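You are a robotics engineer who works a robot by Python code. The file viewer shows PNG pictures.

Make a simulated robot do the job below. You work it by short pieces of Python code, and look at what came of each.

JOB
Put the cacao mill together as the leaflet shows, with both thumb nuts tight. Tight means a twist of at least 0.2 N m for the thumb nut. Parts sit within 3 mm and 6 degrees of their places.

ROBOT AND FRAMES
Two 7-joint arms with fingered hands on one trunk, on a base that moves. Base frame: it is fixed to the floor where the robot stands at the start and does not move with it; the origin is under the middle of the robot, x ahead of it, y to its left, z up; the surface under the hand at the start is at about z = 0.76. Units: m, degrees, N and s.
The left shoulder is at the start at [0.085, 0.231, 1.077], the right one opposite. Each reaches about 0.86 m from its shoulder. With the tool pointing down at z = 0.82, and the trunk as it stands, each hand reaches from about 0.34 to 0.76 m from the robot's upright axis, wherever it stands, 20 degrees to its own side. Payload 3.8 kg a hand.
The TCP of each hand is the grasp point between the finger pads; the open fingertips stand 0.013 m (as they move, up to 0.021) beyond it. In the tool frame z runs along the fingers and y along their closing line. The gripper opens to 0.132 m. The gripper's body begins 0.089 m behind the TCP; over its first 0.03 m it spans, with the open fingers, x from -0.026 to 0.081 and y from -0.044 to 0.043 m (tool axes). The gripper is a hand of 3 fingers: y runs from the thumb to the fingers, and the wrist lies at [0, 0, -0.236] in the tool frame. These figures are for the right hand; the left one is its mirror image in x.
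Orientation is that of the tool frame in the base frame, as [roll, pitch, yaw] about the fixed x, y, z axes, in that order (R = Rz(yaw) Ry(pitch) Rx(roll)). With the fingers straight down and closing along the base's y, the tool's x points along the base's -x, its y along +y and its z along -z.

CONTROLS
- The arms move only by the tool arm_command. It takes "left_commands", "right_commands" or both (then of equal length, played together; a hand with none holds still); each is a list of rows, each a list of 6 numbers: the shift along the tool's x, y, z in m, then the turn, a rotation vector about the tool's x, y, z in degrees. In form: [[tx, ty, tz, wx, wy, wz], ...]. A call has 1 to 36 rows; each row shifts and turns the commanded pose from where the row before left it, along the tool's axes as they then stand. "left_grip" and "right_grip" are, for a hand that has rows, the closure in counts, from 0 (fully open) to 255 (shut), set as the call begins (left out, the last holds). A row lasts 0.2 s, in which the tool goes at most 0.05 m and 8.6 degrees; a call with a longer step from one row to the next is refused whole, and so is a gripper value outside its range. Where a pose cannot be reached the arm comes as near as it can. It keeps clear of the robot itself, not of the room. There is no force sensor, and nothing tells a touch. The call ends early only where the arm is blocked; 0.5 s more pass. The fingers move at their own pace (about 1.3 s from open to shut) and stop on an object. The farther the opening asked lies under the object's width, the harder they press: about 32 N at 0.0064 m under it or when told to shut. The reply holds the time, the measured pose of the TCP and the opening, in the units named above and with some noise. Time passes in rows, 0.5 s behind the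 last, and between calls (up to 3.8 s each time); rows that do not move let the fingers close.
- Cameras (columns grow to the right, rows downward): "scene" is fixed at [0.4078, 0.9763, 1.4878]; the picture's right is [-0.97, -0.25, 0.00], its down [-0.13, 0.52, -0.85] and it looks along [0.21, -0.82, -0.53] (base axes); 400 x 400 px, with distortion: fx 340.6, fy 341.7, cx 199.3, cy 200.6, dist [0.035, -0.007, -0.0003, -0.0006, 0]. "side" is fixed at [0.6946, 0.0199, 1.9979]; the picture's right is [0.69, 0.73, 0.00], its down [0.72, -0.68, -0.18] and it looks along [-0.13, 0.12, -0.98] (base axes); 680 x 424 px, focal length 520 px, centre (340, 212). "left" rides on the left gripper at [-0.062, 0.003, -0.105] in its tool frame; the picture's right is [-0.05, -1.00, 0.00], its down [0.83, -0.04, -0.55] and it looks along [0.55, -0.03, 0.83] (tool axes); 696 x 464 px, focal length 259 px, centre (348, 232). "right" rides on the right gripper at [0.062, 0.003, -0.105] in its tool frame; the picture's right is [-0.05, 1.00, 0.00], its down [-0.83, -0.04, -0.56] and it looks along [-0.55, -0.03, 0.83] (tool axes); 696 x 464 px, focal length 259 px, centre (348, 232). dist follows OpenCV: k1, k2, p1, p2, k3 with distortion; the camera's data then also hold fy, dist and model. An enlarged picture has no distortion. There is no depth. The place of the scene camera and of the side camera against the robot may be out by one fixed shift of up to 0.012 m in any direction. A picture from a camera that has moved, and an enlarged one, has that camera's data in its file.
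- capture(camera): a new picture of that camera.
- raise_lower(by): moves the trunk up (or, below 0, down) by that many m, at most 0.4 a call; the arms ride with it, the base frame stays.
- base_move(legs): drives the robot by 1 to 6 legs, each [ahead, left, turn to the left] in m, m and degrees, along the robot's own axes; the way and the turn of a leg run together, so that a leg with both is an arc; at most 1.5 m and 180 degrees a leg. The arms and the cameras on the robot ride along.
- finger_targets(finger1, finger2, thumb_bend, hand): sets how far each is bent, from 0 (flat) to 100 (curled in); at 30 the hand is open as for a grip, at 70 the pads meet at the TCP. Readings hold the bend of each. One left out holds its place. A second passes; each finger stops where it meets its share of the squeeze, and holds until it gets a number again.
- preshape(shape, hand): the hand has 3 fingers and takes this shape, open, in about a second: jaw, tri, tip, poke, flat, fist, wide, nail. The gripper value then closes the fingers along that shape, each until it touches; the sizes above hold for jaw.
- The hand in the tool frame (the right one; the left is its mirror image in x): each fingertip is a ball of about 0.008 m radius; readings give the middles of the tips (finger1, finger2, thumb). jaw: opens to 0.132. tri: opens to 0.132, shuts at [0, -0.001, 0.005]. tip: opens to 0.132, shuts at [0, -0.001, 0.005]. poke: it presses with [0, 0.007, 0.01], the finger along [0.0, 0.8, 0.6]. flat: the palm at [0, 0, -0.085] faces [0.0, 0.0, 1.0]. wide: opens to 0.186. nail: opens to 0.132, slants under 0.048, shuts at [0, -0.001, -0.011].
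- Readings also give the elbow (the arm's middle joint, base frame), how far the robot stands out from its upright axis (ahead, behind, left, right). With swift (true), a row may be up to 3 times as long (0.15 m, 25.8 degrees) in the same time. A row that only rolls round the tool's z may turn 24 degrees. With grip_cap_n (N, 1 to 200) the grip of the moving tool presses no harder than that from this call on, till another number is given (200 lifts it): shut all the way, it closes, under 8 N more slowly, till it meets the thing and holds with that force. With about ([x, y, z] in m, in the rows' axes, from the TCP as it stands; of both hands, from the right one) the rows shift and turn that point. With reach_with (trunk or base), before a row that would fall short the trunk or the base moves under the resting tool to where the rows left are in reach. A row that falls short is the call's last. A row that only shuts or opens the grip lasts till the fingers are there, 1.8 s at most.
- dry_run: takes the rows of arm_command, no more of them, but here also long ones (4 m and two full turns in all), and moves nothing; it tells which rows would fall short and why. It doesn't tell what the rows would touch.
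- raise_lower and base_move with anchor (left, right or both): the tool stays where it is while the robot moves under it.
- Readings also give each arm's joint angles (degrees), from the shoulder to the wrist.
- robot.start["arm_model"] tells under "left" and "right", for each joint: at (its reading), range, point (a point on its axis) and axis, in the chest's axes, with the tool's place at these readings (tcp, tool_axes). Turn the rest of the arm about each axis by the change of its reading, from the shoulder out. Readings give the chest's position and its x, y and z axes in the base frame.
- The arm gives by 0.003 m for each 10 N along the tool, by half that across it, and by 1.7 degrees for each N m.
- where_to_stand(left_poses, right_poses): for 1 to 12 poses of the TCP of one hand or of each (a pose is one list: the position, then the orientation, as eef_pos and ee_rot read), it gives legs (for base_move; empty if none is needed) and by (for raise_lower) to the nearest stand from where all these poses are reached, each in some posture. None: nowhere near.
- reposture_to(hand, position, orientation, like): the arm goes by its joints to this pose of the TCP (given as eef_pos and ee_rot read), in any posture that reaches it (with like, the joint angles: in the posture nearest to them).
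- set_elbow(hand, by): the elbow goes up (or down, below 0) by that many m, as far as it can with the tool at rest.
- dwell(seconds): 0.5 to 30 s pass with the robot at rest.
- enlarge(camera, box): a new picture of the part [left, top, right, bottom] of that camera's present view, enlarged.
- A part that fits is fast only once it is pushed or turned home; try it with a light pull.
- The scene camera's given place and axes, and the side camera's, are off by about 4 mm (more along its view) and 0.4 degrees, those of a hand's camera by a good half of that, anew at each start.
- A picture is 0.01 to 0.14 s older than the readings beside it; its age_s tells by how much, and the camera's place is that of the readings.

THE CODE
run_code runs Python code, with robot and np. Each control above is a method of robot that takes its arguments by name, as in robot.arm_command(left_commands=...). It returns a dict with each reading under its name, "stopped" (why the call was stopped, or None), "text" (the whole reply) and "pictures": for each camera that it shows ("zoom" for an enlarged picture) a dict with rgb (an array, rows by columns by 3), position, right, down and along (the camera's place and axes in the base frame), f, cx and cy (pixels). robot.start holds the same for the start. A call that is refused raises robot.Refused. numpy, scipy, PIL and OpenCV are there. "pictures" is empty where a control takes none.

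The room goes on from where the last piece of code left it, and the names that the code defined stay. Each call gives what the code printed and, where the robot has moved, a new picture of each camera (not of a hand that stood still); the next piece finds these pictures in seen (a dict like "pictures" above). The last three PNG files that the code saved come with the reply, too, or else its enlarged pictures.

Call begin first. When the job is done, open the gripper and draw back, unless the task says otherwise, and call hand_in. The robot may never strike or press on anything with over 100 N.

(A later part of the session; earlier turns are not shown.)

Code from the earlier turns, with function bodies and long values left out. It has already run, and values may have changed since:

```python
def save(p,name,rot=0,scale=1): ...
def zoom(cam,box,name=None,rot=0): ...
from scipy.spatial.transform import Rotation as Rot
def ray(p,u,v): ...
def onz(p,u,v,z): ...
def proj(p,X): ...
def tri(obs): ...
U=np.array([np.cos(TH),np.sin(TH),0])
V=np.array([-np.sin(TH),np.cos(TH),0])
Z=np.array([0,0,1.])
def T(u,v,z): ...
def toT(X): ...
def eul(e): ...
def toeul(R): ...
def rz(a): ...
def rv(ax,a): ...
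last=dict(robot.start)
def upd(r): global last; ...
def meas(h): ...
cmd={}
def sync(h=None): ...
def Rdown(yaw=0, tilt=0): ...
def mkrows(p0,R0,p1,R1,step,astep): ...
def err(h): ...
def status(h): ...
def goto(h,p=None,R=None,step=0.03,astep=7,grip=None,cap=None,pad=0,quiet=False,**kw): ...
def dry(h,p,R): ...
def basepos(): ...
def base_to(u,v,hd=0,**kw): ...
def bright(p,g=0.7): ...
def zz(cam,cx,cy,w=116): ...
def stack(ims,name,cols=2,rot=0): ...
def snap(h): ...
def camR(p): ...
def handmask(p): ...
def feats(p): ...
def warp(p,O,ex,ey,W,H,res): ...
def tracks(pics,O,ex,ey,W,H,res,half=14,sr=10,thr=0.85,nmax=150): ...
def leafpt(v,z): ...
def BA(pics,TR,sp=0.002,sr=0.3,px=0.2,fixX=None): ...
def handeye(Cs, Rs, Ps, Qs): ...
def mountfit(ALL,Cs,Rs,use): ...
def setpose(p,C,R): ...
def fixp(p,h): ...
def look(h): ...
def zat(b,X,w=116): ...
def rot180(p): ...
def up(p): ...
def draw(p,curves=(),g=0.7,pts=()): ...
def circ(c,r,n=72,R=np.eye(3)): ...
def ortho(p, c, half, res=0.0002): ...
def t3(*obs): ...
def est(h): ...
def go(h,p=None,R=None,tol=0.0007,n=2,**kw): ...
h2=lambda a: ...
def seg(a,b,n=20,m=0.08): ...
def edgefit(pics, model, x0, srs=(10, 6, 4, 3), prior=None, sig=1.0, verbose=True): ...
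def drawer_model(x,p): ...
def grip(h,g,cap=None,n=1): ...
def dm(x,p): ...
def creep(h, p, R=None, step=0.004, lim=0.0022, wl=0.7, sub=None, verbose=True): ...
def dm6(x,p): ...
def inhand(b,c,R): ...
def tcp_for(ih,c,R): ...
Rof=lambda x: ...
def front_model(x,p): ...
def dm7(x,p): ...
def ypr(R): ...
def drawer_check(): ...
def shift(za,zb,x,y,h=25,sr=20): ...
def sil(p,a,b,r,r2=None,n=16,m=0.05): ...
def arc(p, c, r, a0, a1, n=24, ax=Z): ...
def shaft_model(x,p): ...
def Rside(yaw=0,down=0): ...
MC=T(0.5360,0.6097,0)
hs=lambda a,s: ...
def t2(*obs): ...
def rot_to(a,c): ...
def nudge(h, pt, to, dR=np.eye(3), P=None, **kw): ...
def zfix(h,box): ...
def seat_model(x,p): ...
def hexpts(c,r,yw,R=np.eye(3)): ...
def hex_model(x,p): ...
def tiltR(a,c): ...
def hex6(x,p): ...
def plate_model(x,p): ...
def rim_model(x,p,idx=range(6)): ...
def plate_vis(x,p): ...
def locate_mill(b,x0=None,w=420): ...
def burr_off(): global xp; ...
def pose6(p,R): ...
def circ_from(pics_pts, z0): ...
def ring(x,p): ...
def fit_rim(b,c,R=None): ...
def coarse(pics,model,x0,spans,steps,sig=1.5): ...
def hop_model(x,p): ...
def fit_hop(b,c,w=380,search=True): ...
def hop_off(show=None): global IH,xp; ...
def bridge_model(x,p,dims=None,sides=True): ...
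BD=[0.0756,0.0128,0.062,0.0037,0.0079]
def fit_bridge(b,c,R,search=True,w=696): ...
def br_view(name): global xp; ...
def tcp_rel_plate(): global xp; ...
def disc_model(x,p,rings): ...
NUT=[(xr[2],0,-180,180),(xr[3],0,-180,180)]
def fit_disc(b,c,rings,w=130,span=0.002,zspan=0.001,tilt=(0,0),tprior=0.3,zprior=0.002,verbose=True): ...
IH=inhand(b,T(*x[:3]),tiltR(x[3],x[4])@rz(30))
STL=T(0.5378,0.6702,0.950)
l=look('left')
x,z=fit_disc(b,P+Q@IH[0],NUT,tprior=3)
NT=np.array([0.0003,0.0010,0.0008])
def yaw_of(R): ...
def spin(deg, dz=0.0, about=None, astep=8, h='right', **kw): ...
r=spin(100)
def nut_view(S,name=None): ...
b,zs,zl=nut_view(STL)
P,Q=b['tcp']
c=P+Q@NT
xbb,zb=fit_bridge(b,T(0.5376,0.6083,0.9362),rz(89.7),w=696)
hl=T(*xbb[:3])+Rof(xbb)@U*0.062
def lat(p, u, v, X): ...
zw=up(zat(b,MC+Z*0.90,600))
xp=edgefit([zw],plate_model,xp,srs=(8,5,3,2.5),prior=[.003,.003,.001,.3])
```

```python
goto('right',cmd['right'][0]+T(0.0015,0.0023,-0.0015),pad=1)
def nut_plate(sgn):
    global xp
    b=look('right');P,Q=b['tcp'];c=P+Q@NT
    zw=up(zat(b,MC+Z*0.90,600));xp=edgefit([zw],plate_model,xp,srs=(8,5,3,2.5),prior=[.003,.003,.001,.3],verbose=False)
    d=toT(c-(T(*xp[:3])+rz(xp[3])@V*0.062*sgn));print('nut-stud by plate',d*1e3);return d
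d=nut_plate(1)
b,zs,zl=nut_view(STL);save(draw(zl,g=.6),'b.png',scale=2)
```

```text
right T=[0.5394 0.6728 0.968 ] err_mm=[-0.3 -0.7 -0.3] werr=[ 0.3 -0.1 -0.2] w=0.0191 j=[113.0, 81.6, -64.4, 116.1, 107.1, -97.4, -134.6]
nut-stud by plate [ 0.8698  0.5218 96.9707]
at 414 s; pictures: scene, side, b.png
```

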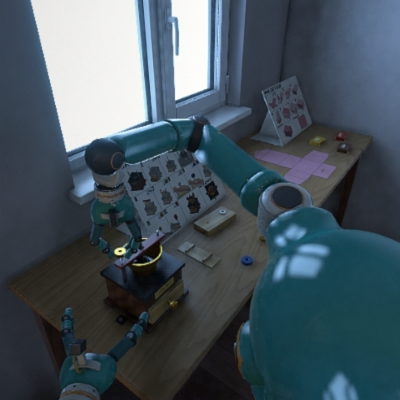

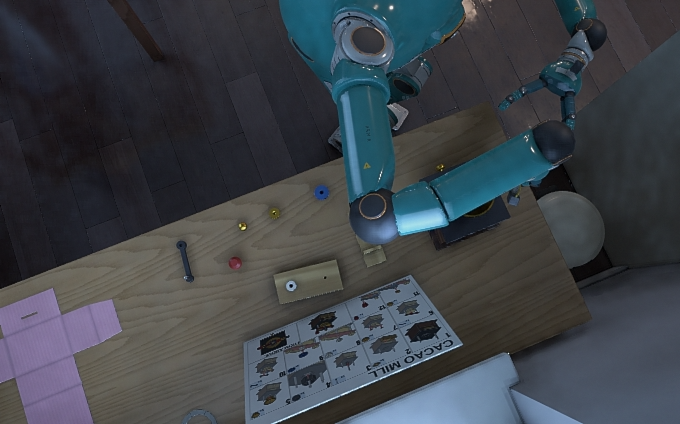

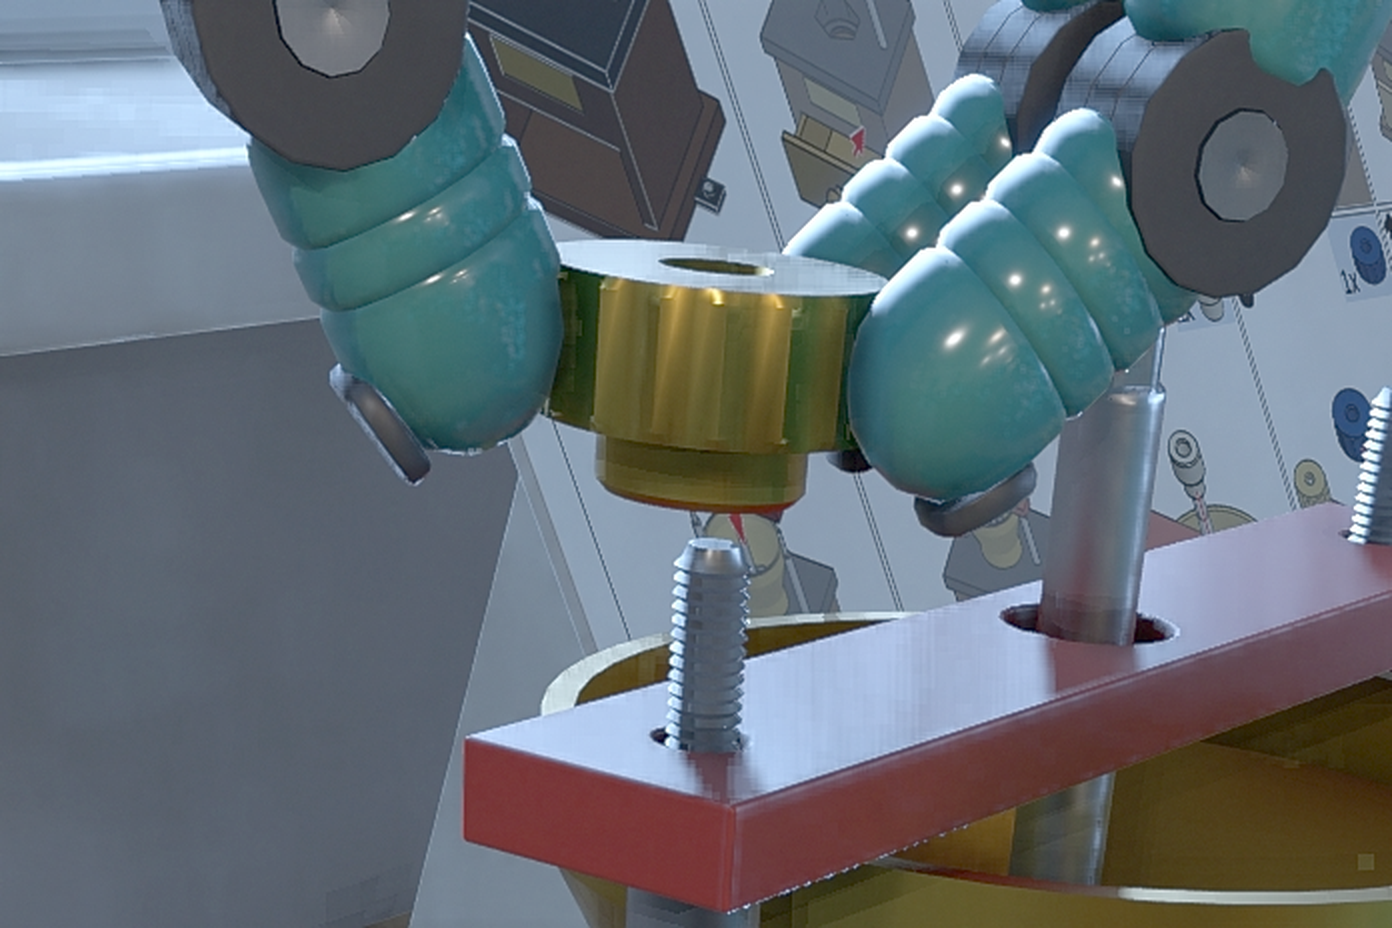

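```python
for i in range(3):
    goto('right',cmd['right'][0]-T(d[0],d[1],0)*0.8,pad=2,quiet=True);d=nut_plate(1)
    if np.hypot(d[0],d[1])<0.0004: break
ims=[]
for i in range(4):
    goto('right',cmd['right'][0]-T(d[0],d[1],0)*0.4-Z*0.0015,pad=2,quiet=True);d=nut_plate(1)
    ims.append(draw(zat(look('left'),STL+Z*0.004,116),g=.6))
stack(ims,'a.png')
```

```text
nut-stud by plate [ 0.3973  0.0565 96.4426]
nut-stud by plate [-0.6949 -0.3758 95.9594]
nut-stud by plate [ 0.3524 -0.0413 96.9904]
nut-stud by plate [ 0.7261 -0.586  95.3329]
nut-stud by plate [ 0.3978  0.0889 94.1648]
nut-stud by plate [ 0.2326  0.24   92.9182]
nut-stud by plate [-0.4566 -0.3888 90.7784]
at 419 s; pictures: scene, right, side, a.png
```

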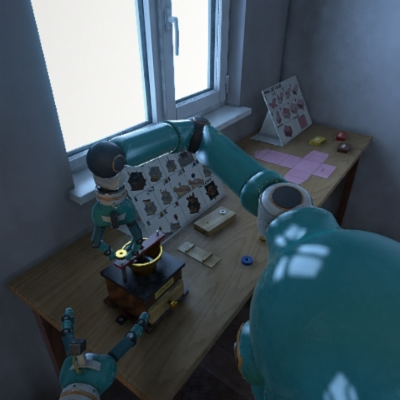

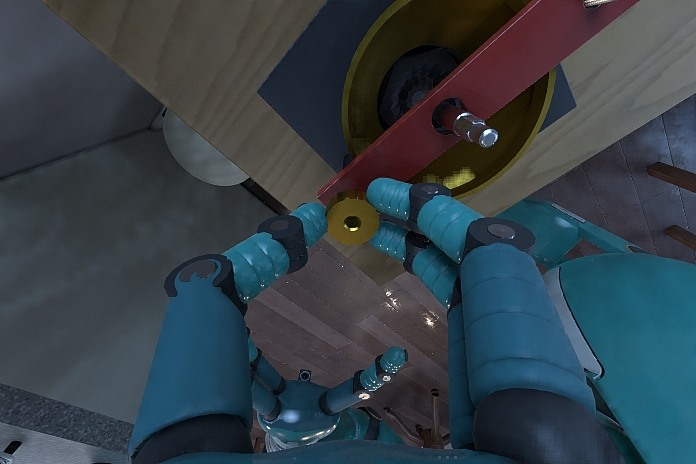

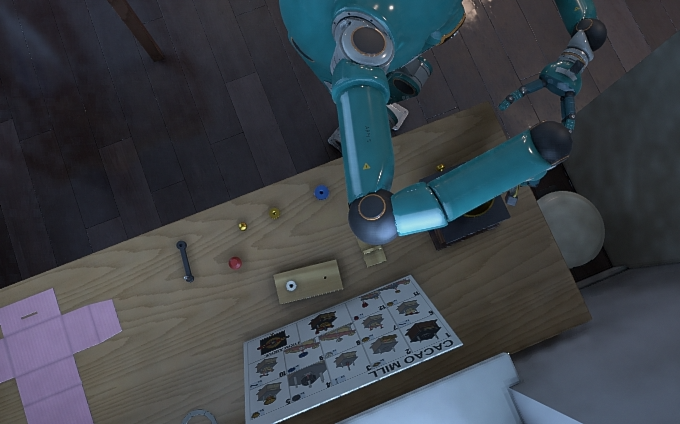

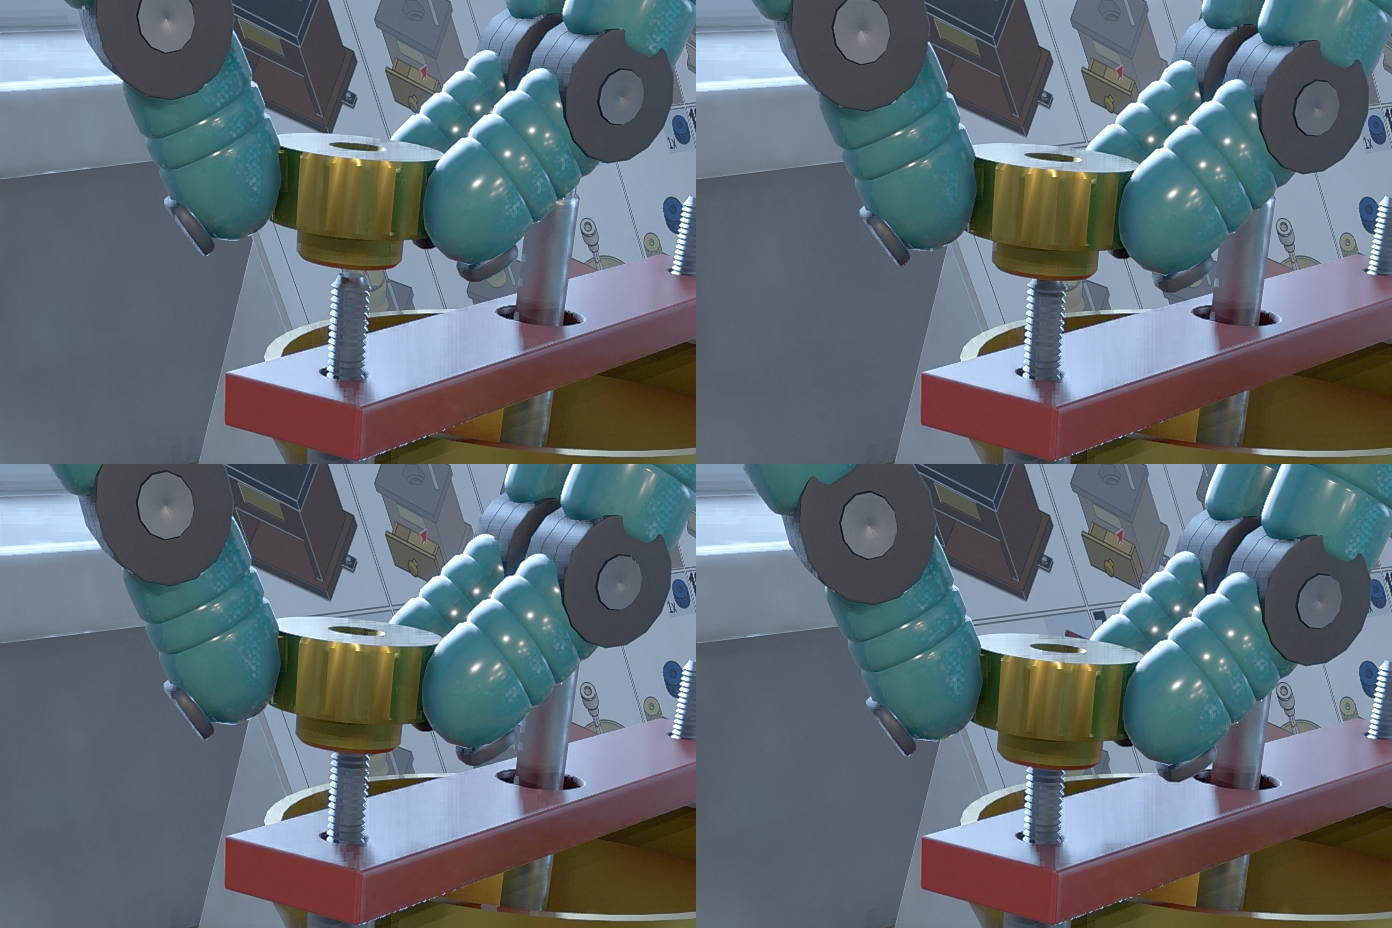

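```python
def nut_h(S):
    # height of the nut's collar seen by the left camera, against the bridge corner in the same picture
    return zat(look('left'),S+Z*0.004,116)
ims=[];zref=nut_h(STL)
for i in range(4):
    goto('right',cmd['right'][0]-T(d[0],d[1],0)*0.3-Z*0.001,pad=2,quiet=True);d=nut_plate(1)
    z=nut_h(STL);print('   nut',shift(zref,z,355,250,40,35),'bridge',shift(zref,z,300,400,45,20));ims.append(draw(z,g=.6))
stack(ims,'a.png')
```

```text
nut-stud by plate [-0.4163 -0.4324 89.5216]
   nut [-0.69  8.25  0.97] bridge [-0.04  0.01  1.  ]
nut-stud by plate [ 0.0196  0.2355 88.1341]
   nut [-5.87 17.02  0.99] bridge [-0.19  0.05  1.  ]
nut-stud by plate [-0.2986  0.6026 87.1127]
   nut [-6.1  26.89  0.98] bridge [-0.12 -0.05  0.99]
nut-stud by plate [-0.2878  0.3502 86.4561]
   nut [-6.78 31.94  0.98] bridge [-0.13 -0.01  0.99]
at 421 s; pictures: scene, right, side, a.png
```

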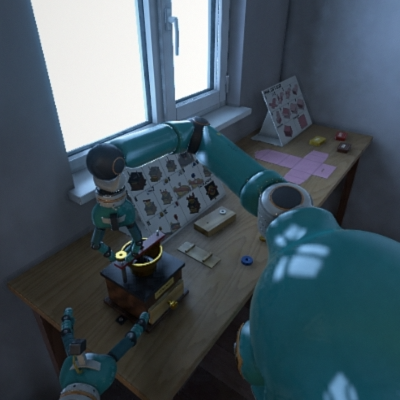

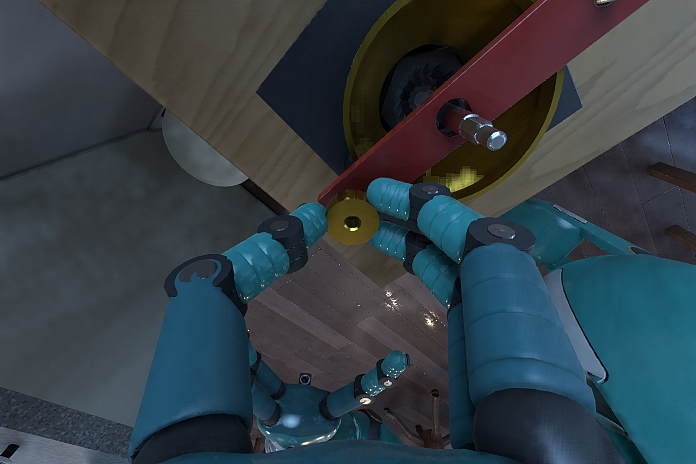

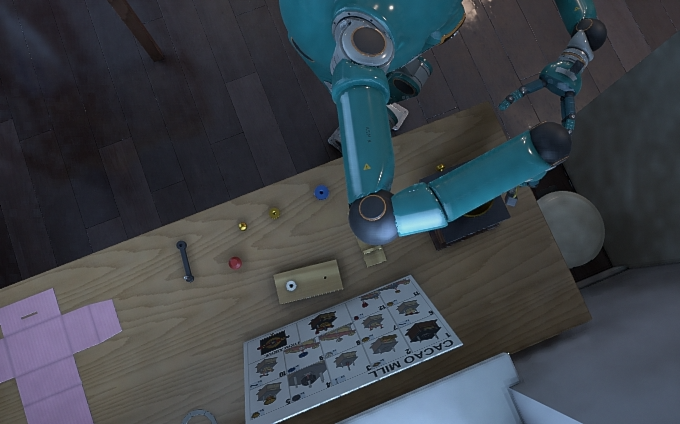

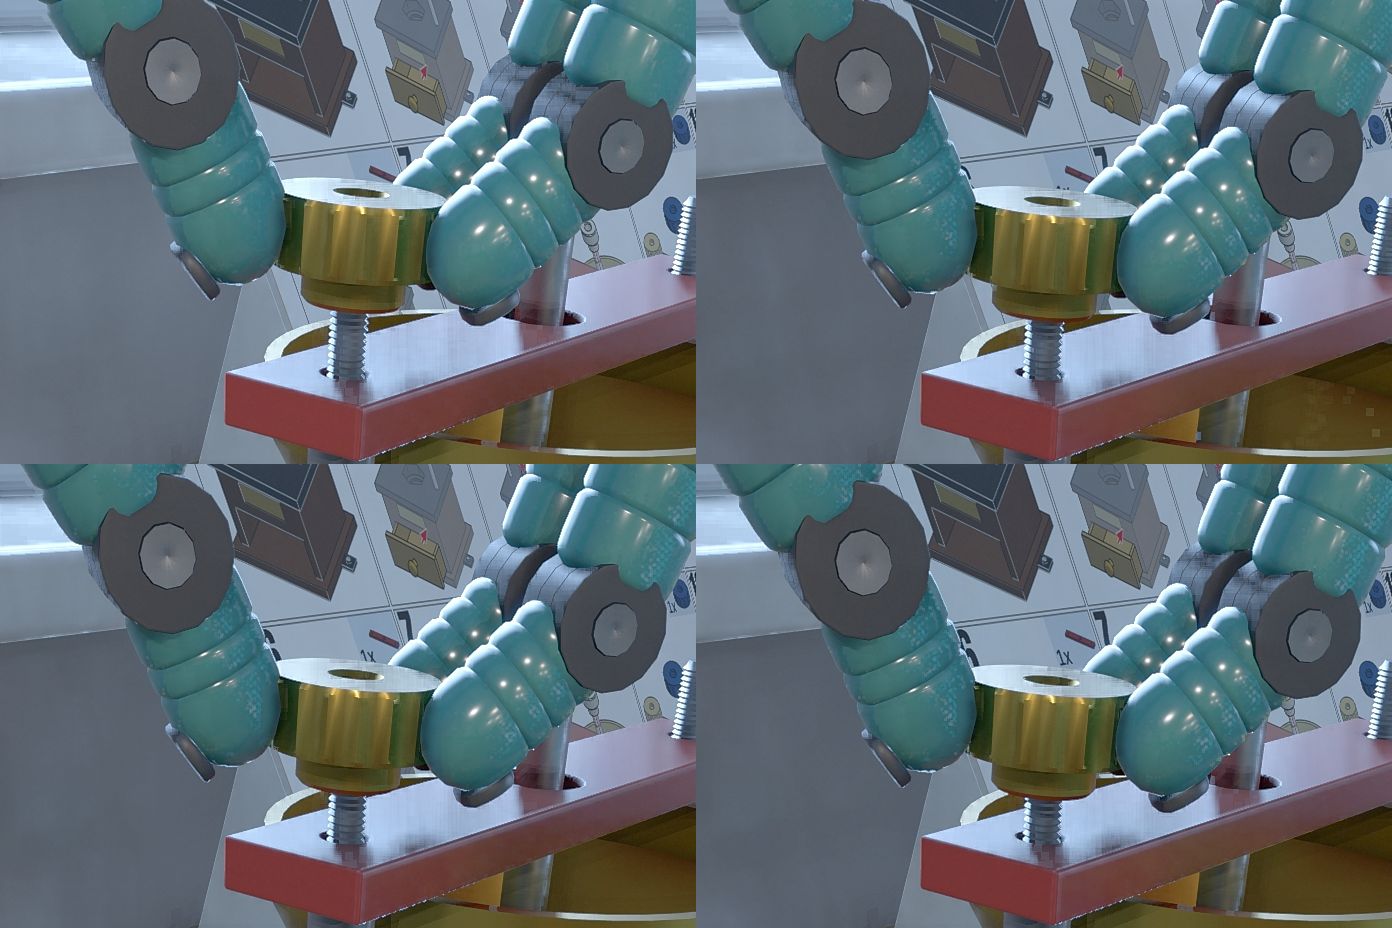

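```python
ims=[];zref=nut_h(STL);prev=0
for i in range(6):
    goto('right',cmd['right'][0]-T(d[0],d[1],0)*0.3-Z*0.001,pad=2,quiet=True);d=nut_plate(1)
    z=nut_h(STL);s=shift(zref,z,355,275,40,50)-shift(zref,z,300,400,45,20);print('   nut',s[:2],last['right_width']);ims.append(draw(z,g=.6))
    if i>0 and s[1]-prev<2: break
    prev=s[1]
stack(ims[-2:],'a.png')
```

```text
nut-stud by plate [-0.1368  0.1728 85.1558]
   nut [-0.06  9.93] 0.0191
nut-stud by plate [-0.0573  0.0203 83.5592]
   nut [-0.92 24.15] 0.0188
nut-stud by plate [-0.2151  0.0051 83.4014]
   nut [-0.84 23.99] 0.0183
at 423 s; pictures: scene, right, side, a.png
```

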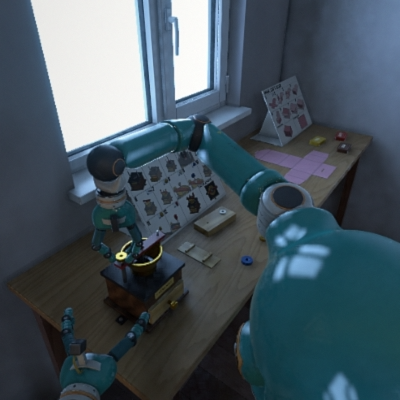

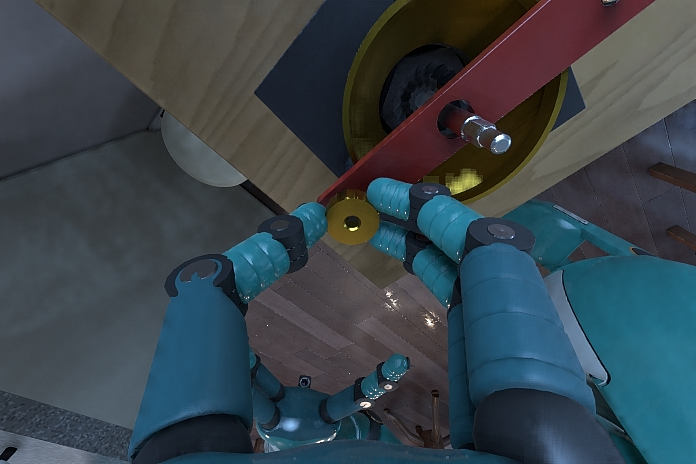

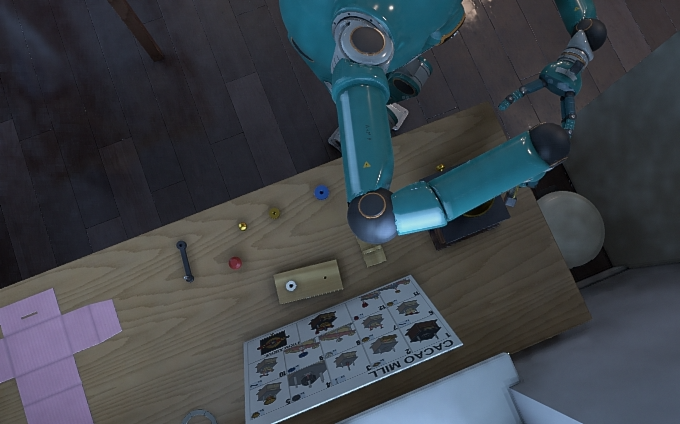

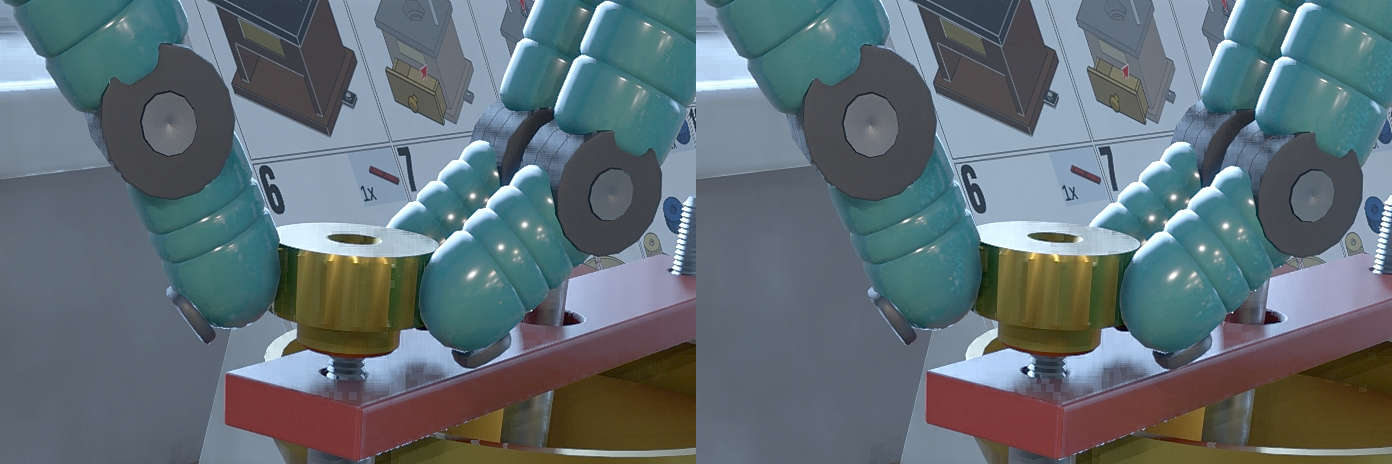

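```python
def twist():
    P,Q=est('right');w=Rot.from_matrix(Q@cmd['right'][1].T).as_rotvec(degrees=True);return toT(P-cmd['right'][0])*1e3,toT(w)
ims=[];print('start',twist())
for i in range(4):
    spin(-70,-0.0002);e,w=twist();print(round(yaw_of(cmd['right'][1])),e,w,last['right_width'],last['right_joint angles'][6])
    d=nut_plate(1)
    z=nut_h(STL);ims.append(draw(z,g=.6))
    if abs(w[2])>0.5: break
stack(ims,'a.png')
```

```text
start (array([-1.0176, -0.7674, -0.2741]), array([ 0.267 , -0.0498, -0.095 ]))
70 [-0.59   -1.3763 -0.86  ] [ 0.0137  0.0035 -0.6027] 0.0183 -64.5
nut-stud by plate [ 0.5516  0.4424 83.3496]
at 426 s; pictures: scene, right, side, a.png
```

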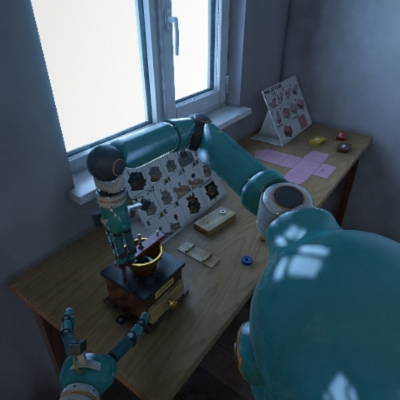

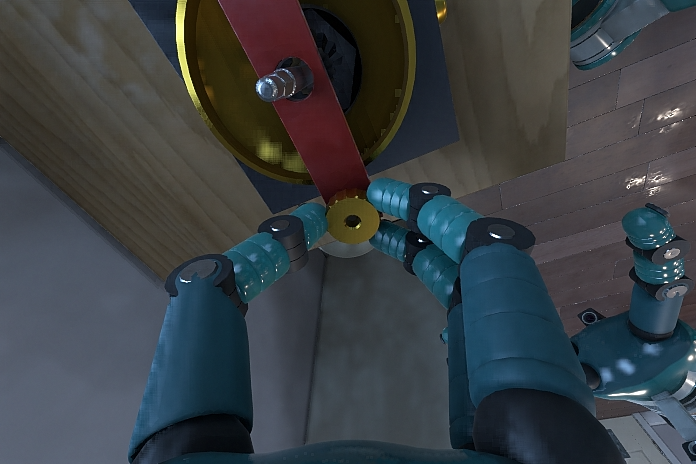

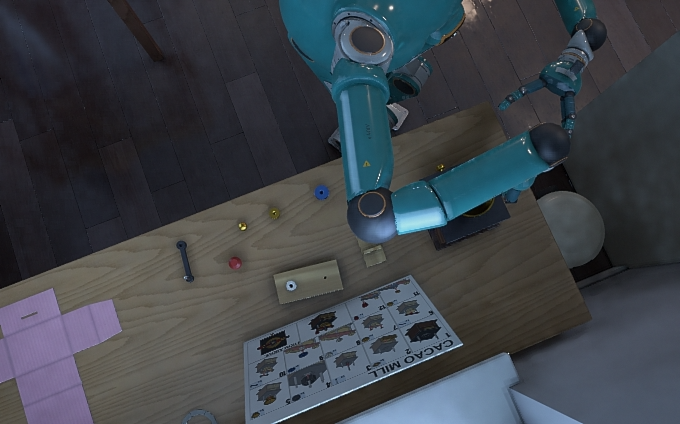

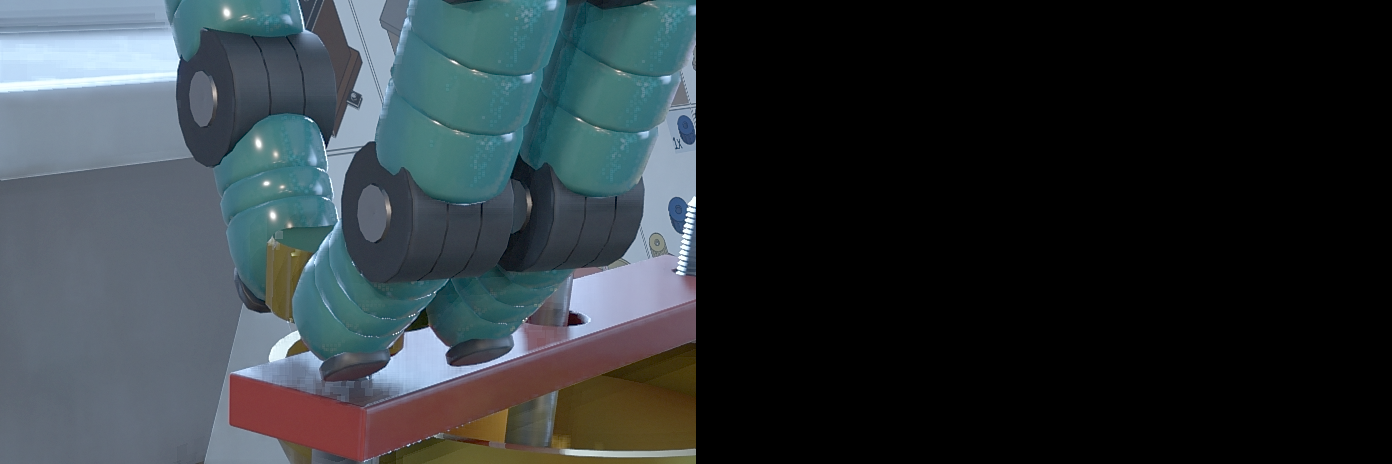

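```python
ims=[]
for i in range(3):
    spin(-70,-0.0002);e,w=twist();print(round(yaw_of(cmd['right'][1])),e,w,last['right_width'],last['right_joint angles'][6])
    d=nut_plate(1)
    z=nut_h(STL);ims.append(draw(z,g=.6))
    if w[2]>-0.1: break
b=look('right');P,Q=b['tcp'];x,z=fit_disc(b,P+Q@NT,NUT,tprior=1);print('nut in tool',Q.T@(T(*x[:3])-P));ims.append(draw(z,disc_model(x,z,NUT)))
stack(ims,'a.png')
```

```text
0 [-0.2465 -0.6295  0.0091] [ 0.1349 -0.1798 -0.3701] 0.0183 4.9
nut-stud by plate [ 0.9288  0.5135 83.0056]
-70 [-0.1182 -1.4153 -0.8041] [ 0.3407 -0.0266 -0.2686] 0.018 74.1
nut-stud by plate [ 1.6179 -2.0954 85.6456]
-140 [-1.2534 -1.3095 -0.2864] [ 0.082  -0.1932 -0.2291] 0.018 143.9
nut-stud by plate [ 0.6423 -4.7886 82.0558]
fit [ 0.5372  0.6715  0.9533  0.066  -0.0423] med px 0.06 inl 0.99
nut in tool [0.0005 0.0005 0.001 ]
at 432 s; pictures: scene, right, side, a.png
```

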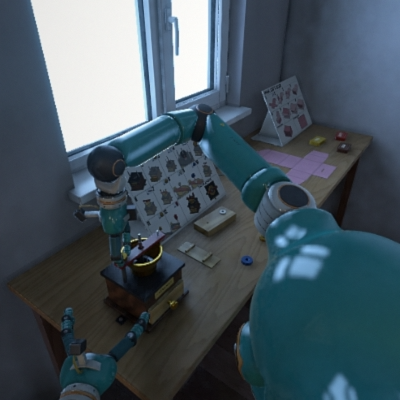

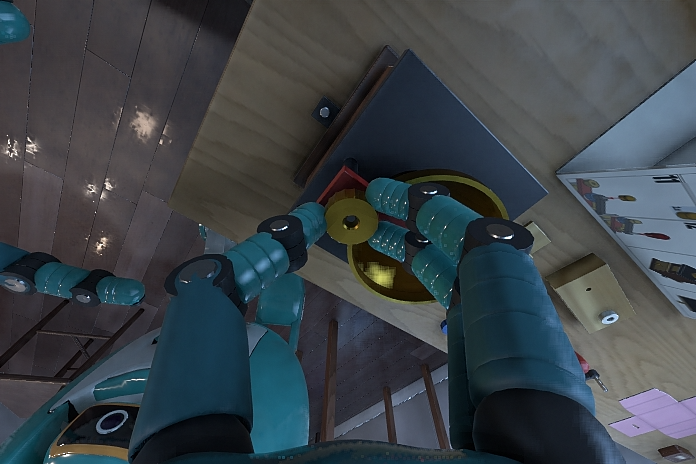

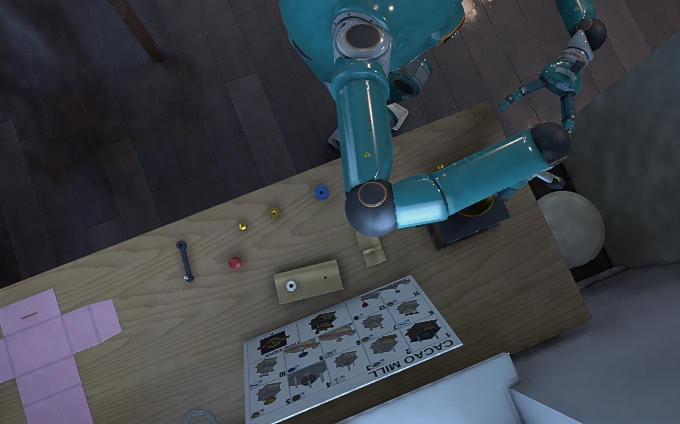

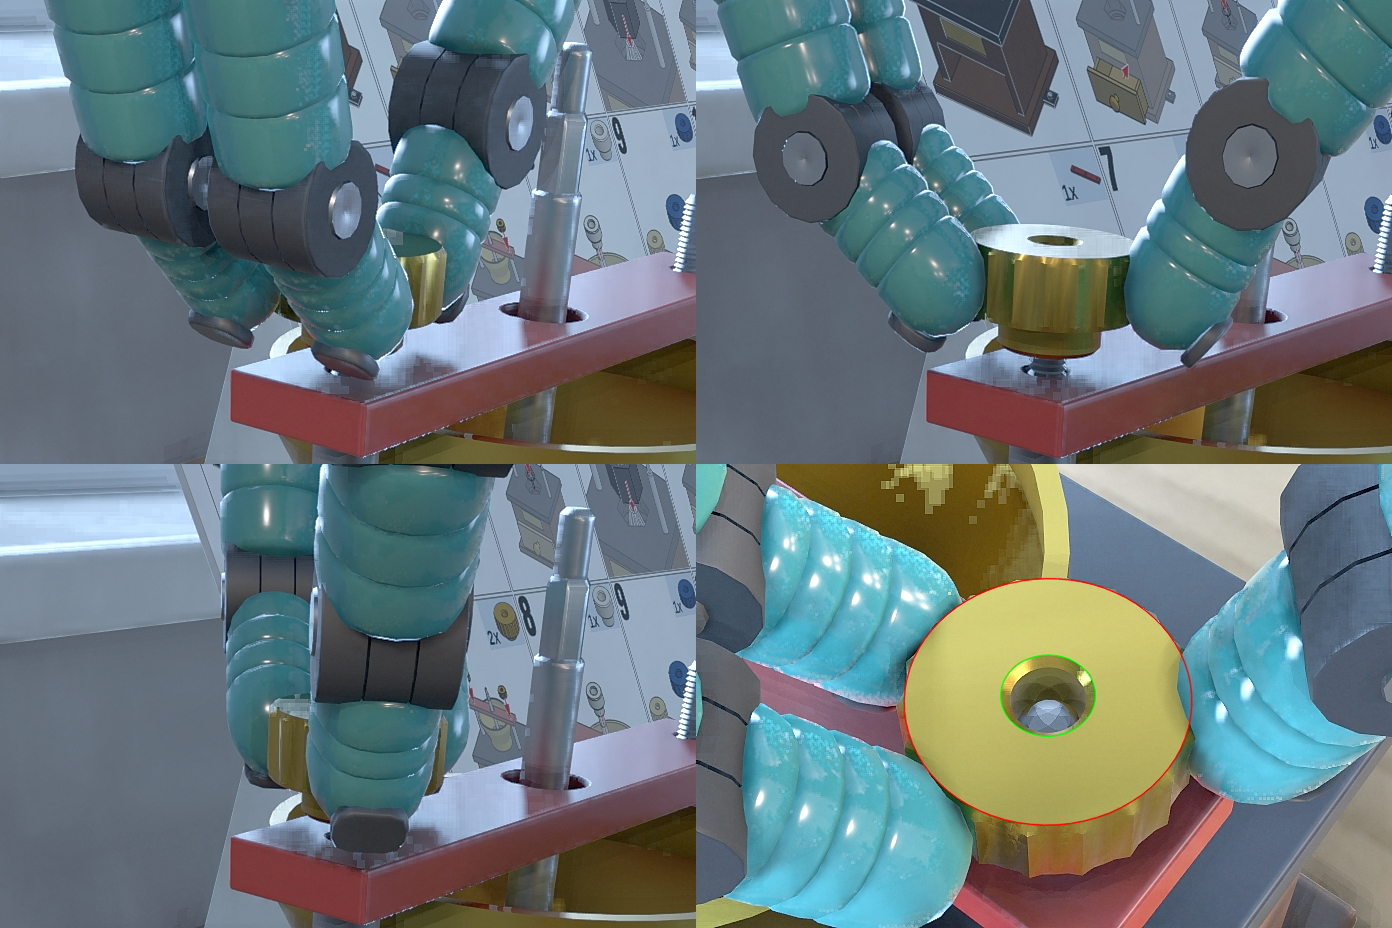

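```python
import inspect
xp=np.array([0.5375,0.609,0.8708,-0.32])
print(status('right'))
```

```text
right T=[0.5369 0.6717 0.9538] err_mm=[-0.9 -1.2 -0.7] werr=[ 0.1 -0.2 -0.2] w=0.018 j=[126.8, 83.8, -83.8, 117.8, 109.1, -88.7, 143.9]
at 432 s; pictures: none, as the robot has not moved
```

```python
b,zs,zl=nut_view(STL,'a.png')
print(toT(STL),toT(cmd['right'][0]),toT(cmd['right'][0]+cmd['right'][1]@NT))
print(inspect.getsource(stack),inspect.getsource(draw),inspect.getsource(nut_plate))
save(look('left'),'l.png');save(b,'r.png')
```

```text
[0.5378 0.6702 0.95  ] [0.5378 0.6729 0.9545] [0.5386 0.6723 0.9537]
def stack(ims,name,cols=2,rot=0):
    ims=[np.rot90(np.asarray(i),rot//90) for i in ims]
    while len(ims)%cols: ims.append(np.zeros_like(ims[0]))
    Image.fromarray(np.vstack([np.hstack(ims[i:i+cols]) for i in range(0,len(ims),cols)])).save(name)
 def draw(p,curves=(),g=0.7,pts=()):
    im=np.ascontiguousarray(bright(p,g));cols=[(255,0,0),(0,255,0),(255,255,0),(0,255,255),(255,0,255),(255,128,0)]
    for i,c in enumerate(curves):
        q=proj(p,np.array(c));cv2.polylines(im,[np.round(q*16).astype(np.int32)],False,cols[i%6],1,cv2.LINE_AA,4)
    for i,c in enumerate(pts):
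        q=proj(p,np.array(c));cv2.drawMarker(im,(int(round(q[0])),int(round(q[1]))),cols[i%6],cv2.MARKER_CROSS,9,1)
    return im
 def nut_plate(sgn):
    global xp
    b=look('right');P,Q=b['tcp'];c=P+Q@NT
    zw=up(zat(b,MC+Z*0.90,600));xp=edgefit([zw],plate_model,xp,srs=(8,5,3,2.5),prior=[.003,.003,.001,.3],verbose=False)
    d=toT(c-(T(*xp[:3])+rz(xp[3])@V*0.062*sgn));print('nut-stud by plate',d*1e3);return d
at 432 s; pictures: a.png, l.png, r.png
```

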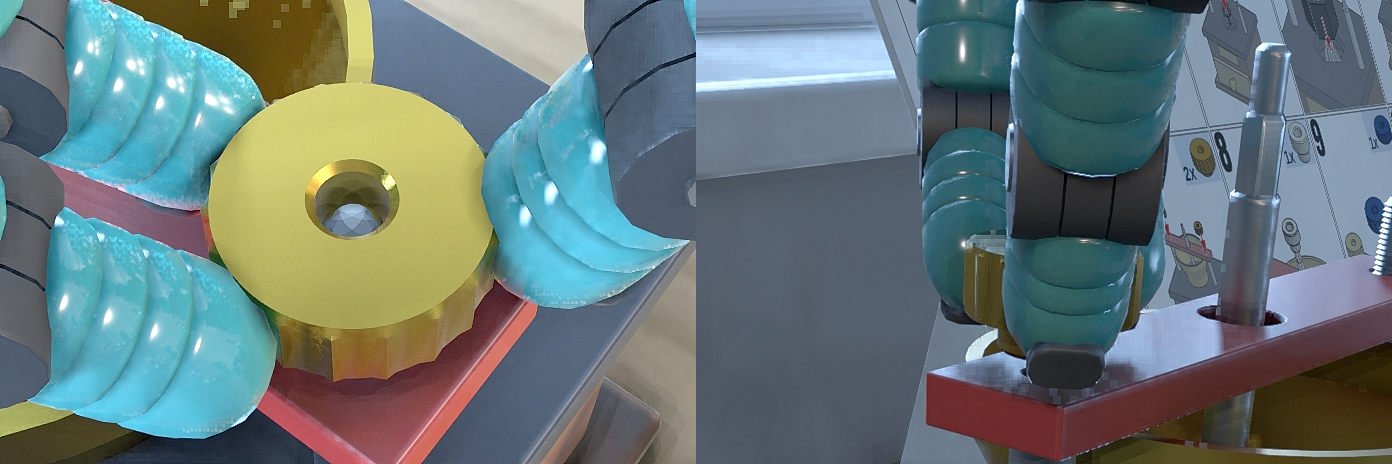

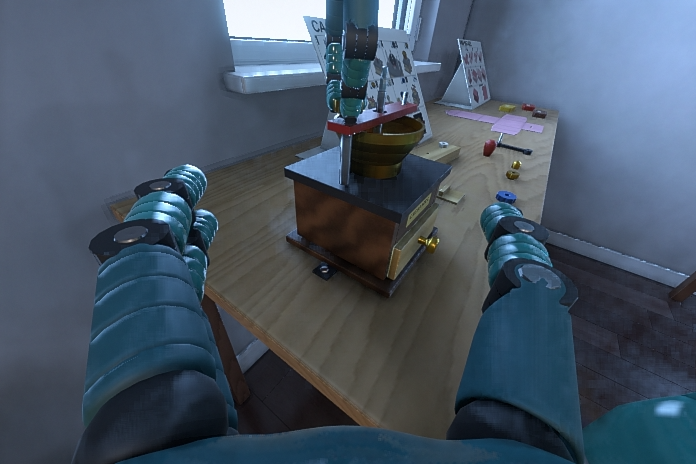

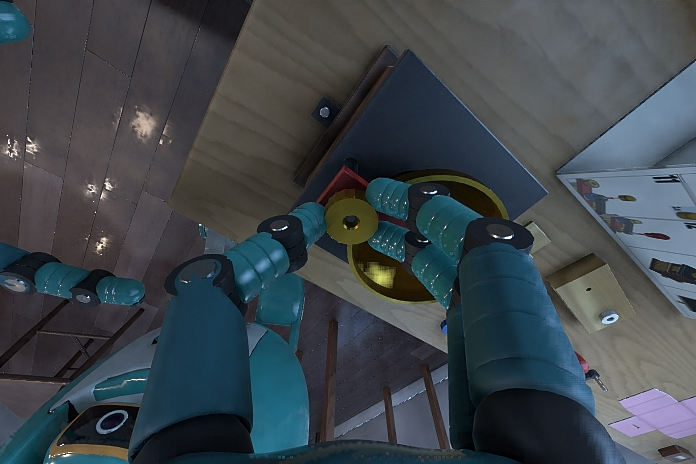

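```python
z0=nut_h(STL)
p,R=cmd['right']
goto('right',p+Z*0.003,R,pad=1)
z1=nut_h(STL);print(twist())
goto('right',p+Z*0.0005,R,pad=1)
z2=nut_h(STL);print(twist())
stack([draw(z0),draw(z1),draw(z2)],'a.png')
```

```text
right T=[0.5373 0.6721 0.9549] err_mm=[-0.5 -0.8 -2.6] werr=[ 0.1 -0.2 -0. ] w=0.0179 j=[126.9, 83.7, -83.7, 117.8, 109.2, -88.9, 143.7]
(array([-0.3661, -0.2342, -1.9767]), array([ 0.066 , -0.194 , -0.0454]))
right T=[0.5371 0.6725 0.9548] err_mm=[-0.7 -0.3 -0.2] werr=[ 0.2 -0.2  0.1] w=0.0178 j=[126.7, 83.8, -83.7, 117.8, 109.1, -88.7, 143.6]
(array([-0.9167, -0.4237, -0.3906]), array([ 0.1342, -0.2216,  0.0487]))
at 433 s; pictures: scene, side, a.png
```

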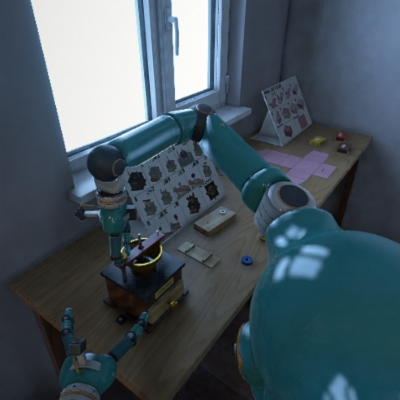

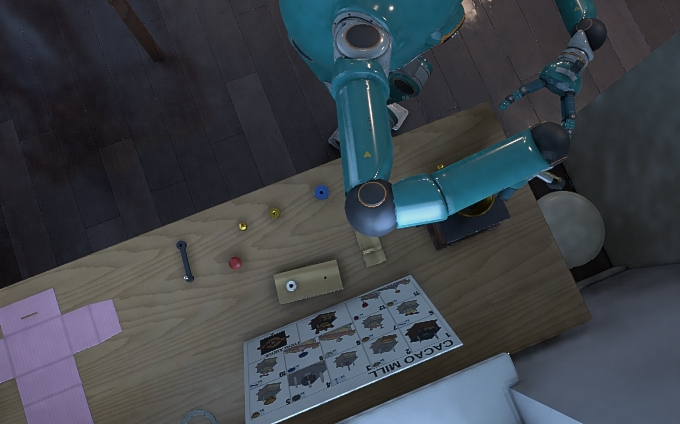

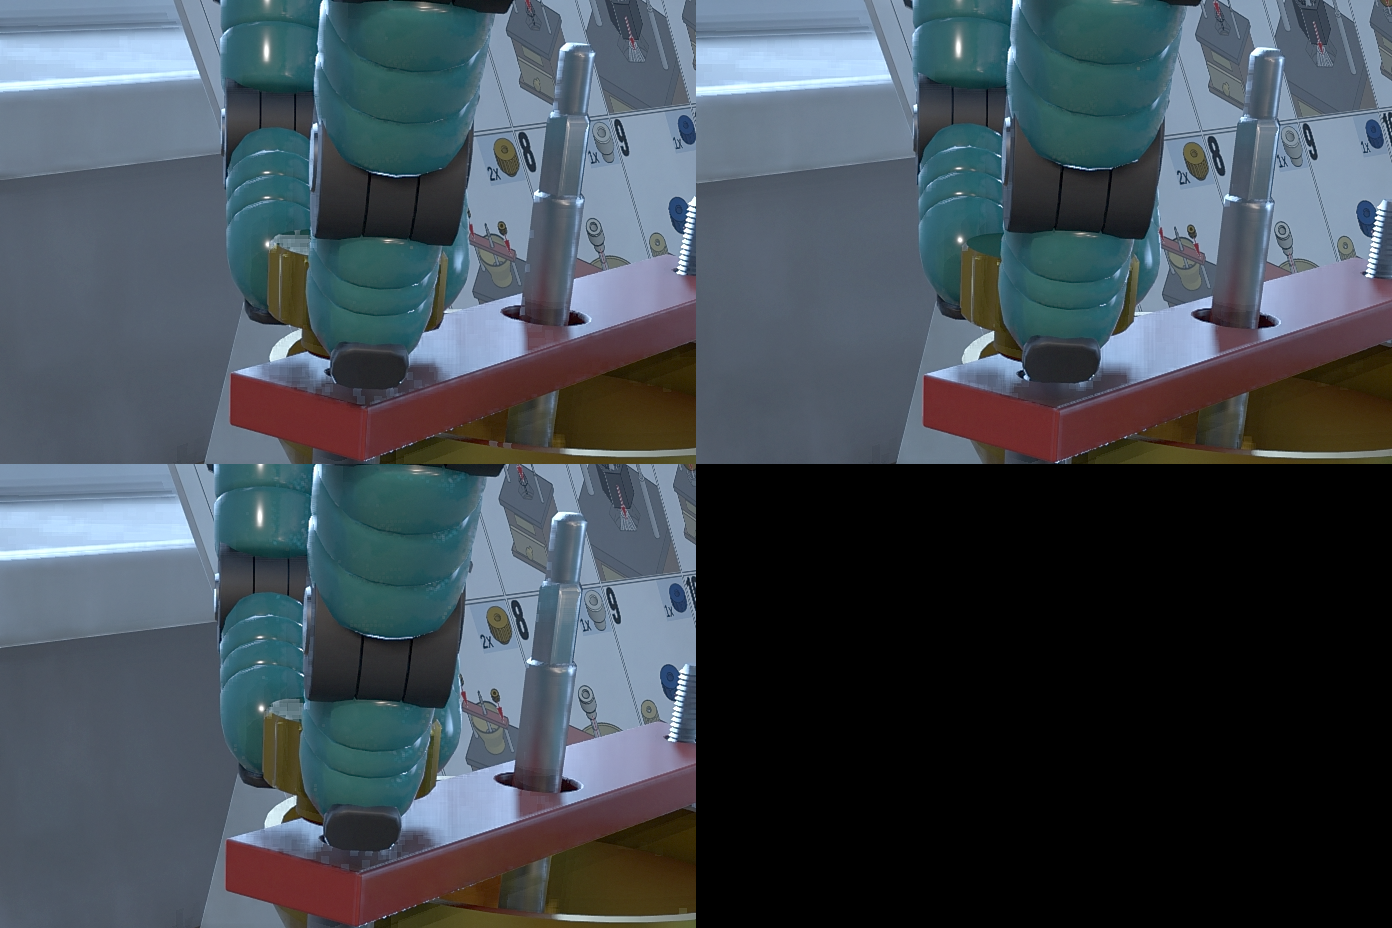

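```python
grip('right',192,n=2)
print(NUT)
p,R=cmd['right'];goto('right',p+Z*0.001,R,pad=1)
b,zs,zl=nut_view(STL)
ims=[draw(zs),draw(zl)]
r=spin(280);print(status('right'))
b,zs,zl=nut_view(STL)
stack(ims+[draw(zs),draw(zl)],'a.png')
```

```text
grip 192 w 0.0316 [60.0, 60.0, 60.0] [[0.012, 0.0247, 0.0066], [-0.0118, 0.024, 0.0055], [-0.0004, -0.0255, 0.0043]] None
[(np.float64(0.01272631961420197), 0, -180, 180), (np.float64(0.004204261681551916), 0, -180, 180)]
right T=[0.5388 0.6723 0.9557] err_mm=[ 1.  -0.5 -0.3] werr=[ 0.1 -0.2 -0. ] w=0.0316 j=[126.8, 83.7, -83.6, 117.4, 109.2, -89.0, 143.4]
right T=[0.5386 0.6733 0.9563] err_mm=[-0.5  0.1  0.3] werr=[ 0.2  0.1 -0.1] w=0.0316 j=[112.8, 81.8, -65.8, 116.9, 106.5, -95.8, -134.7]
at 443 s; pictures: scene, right, side, a.png
```

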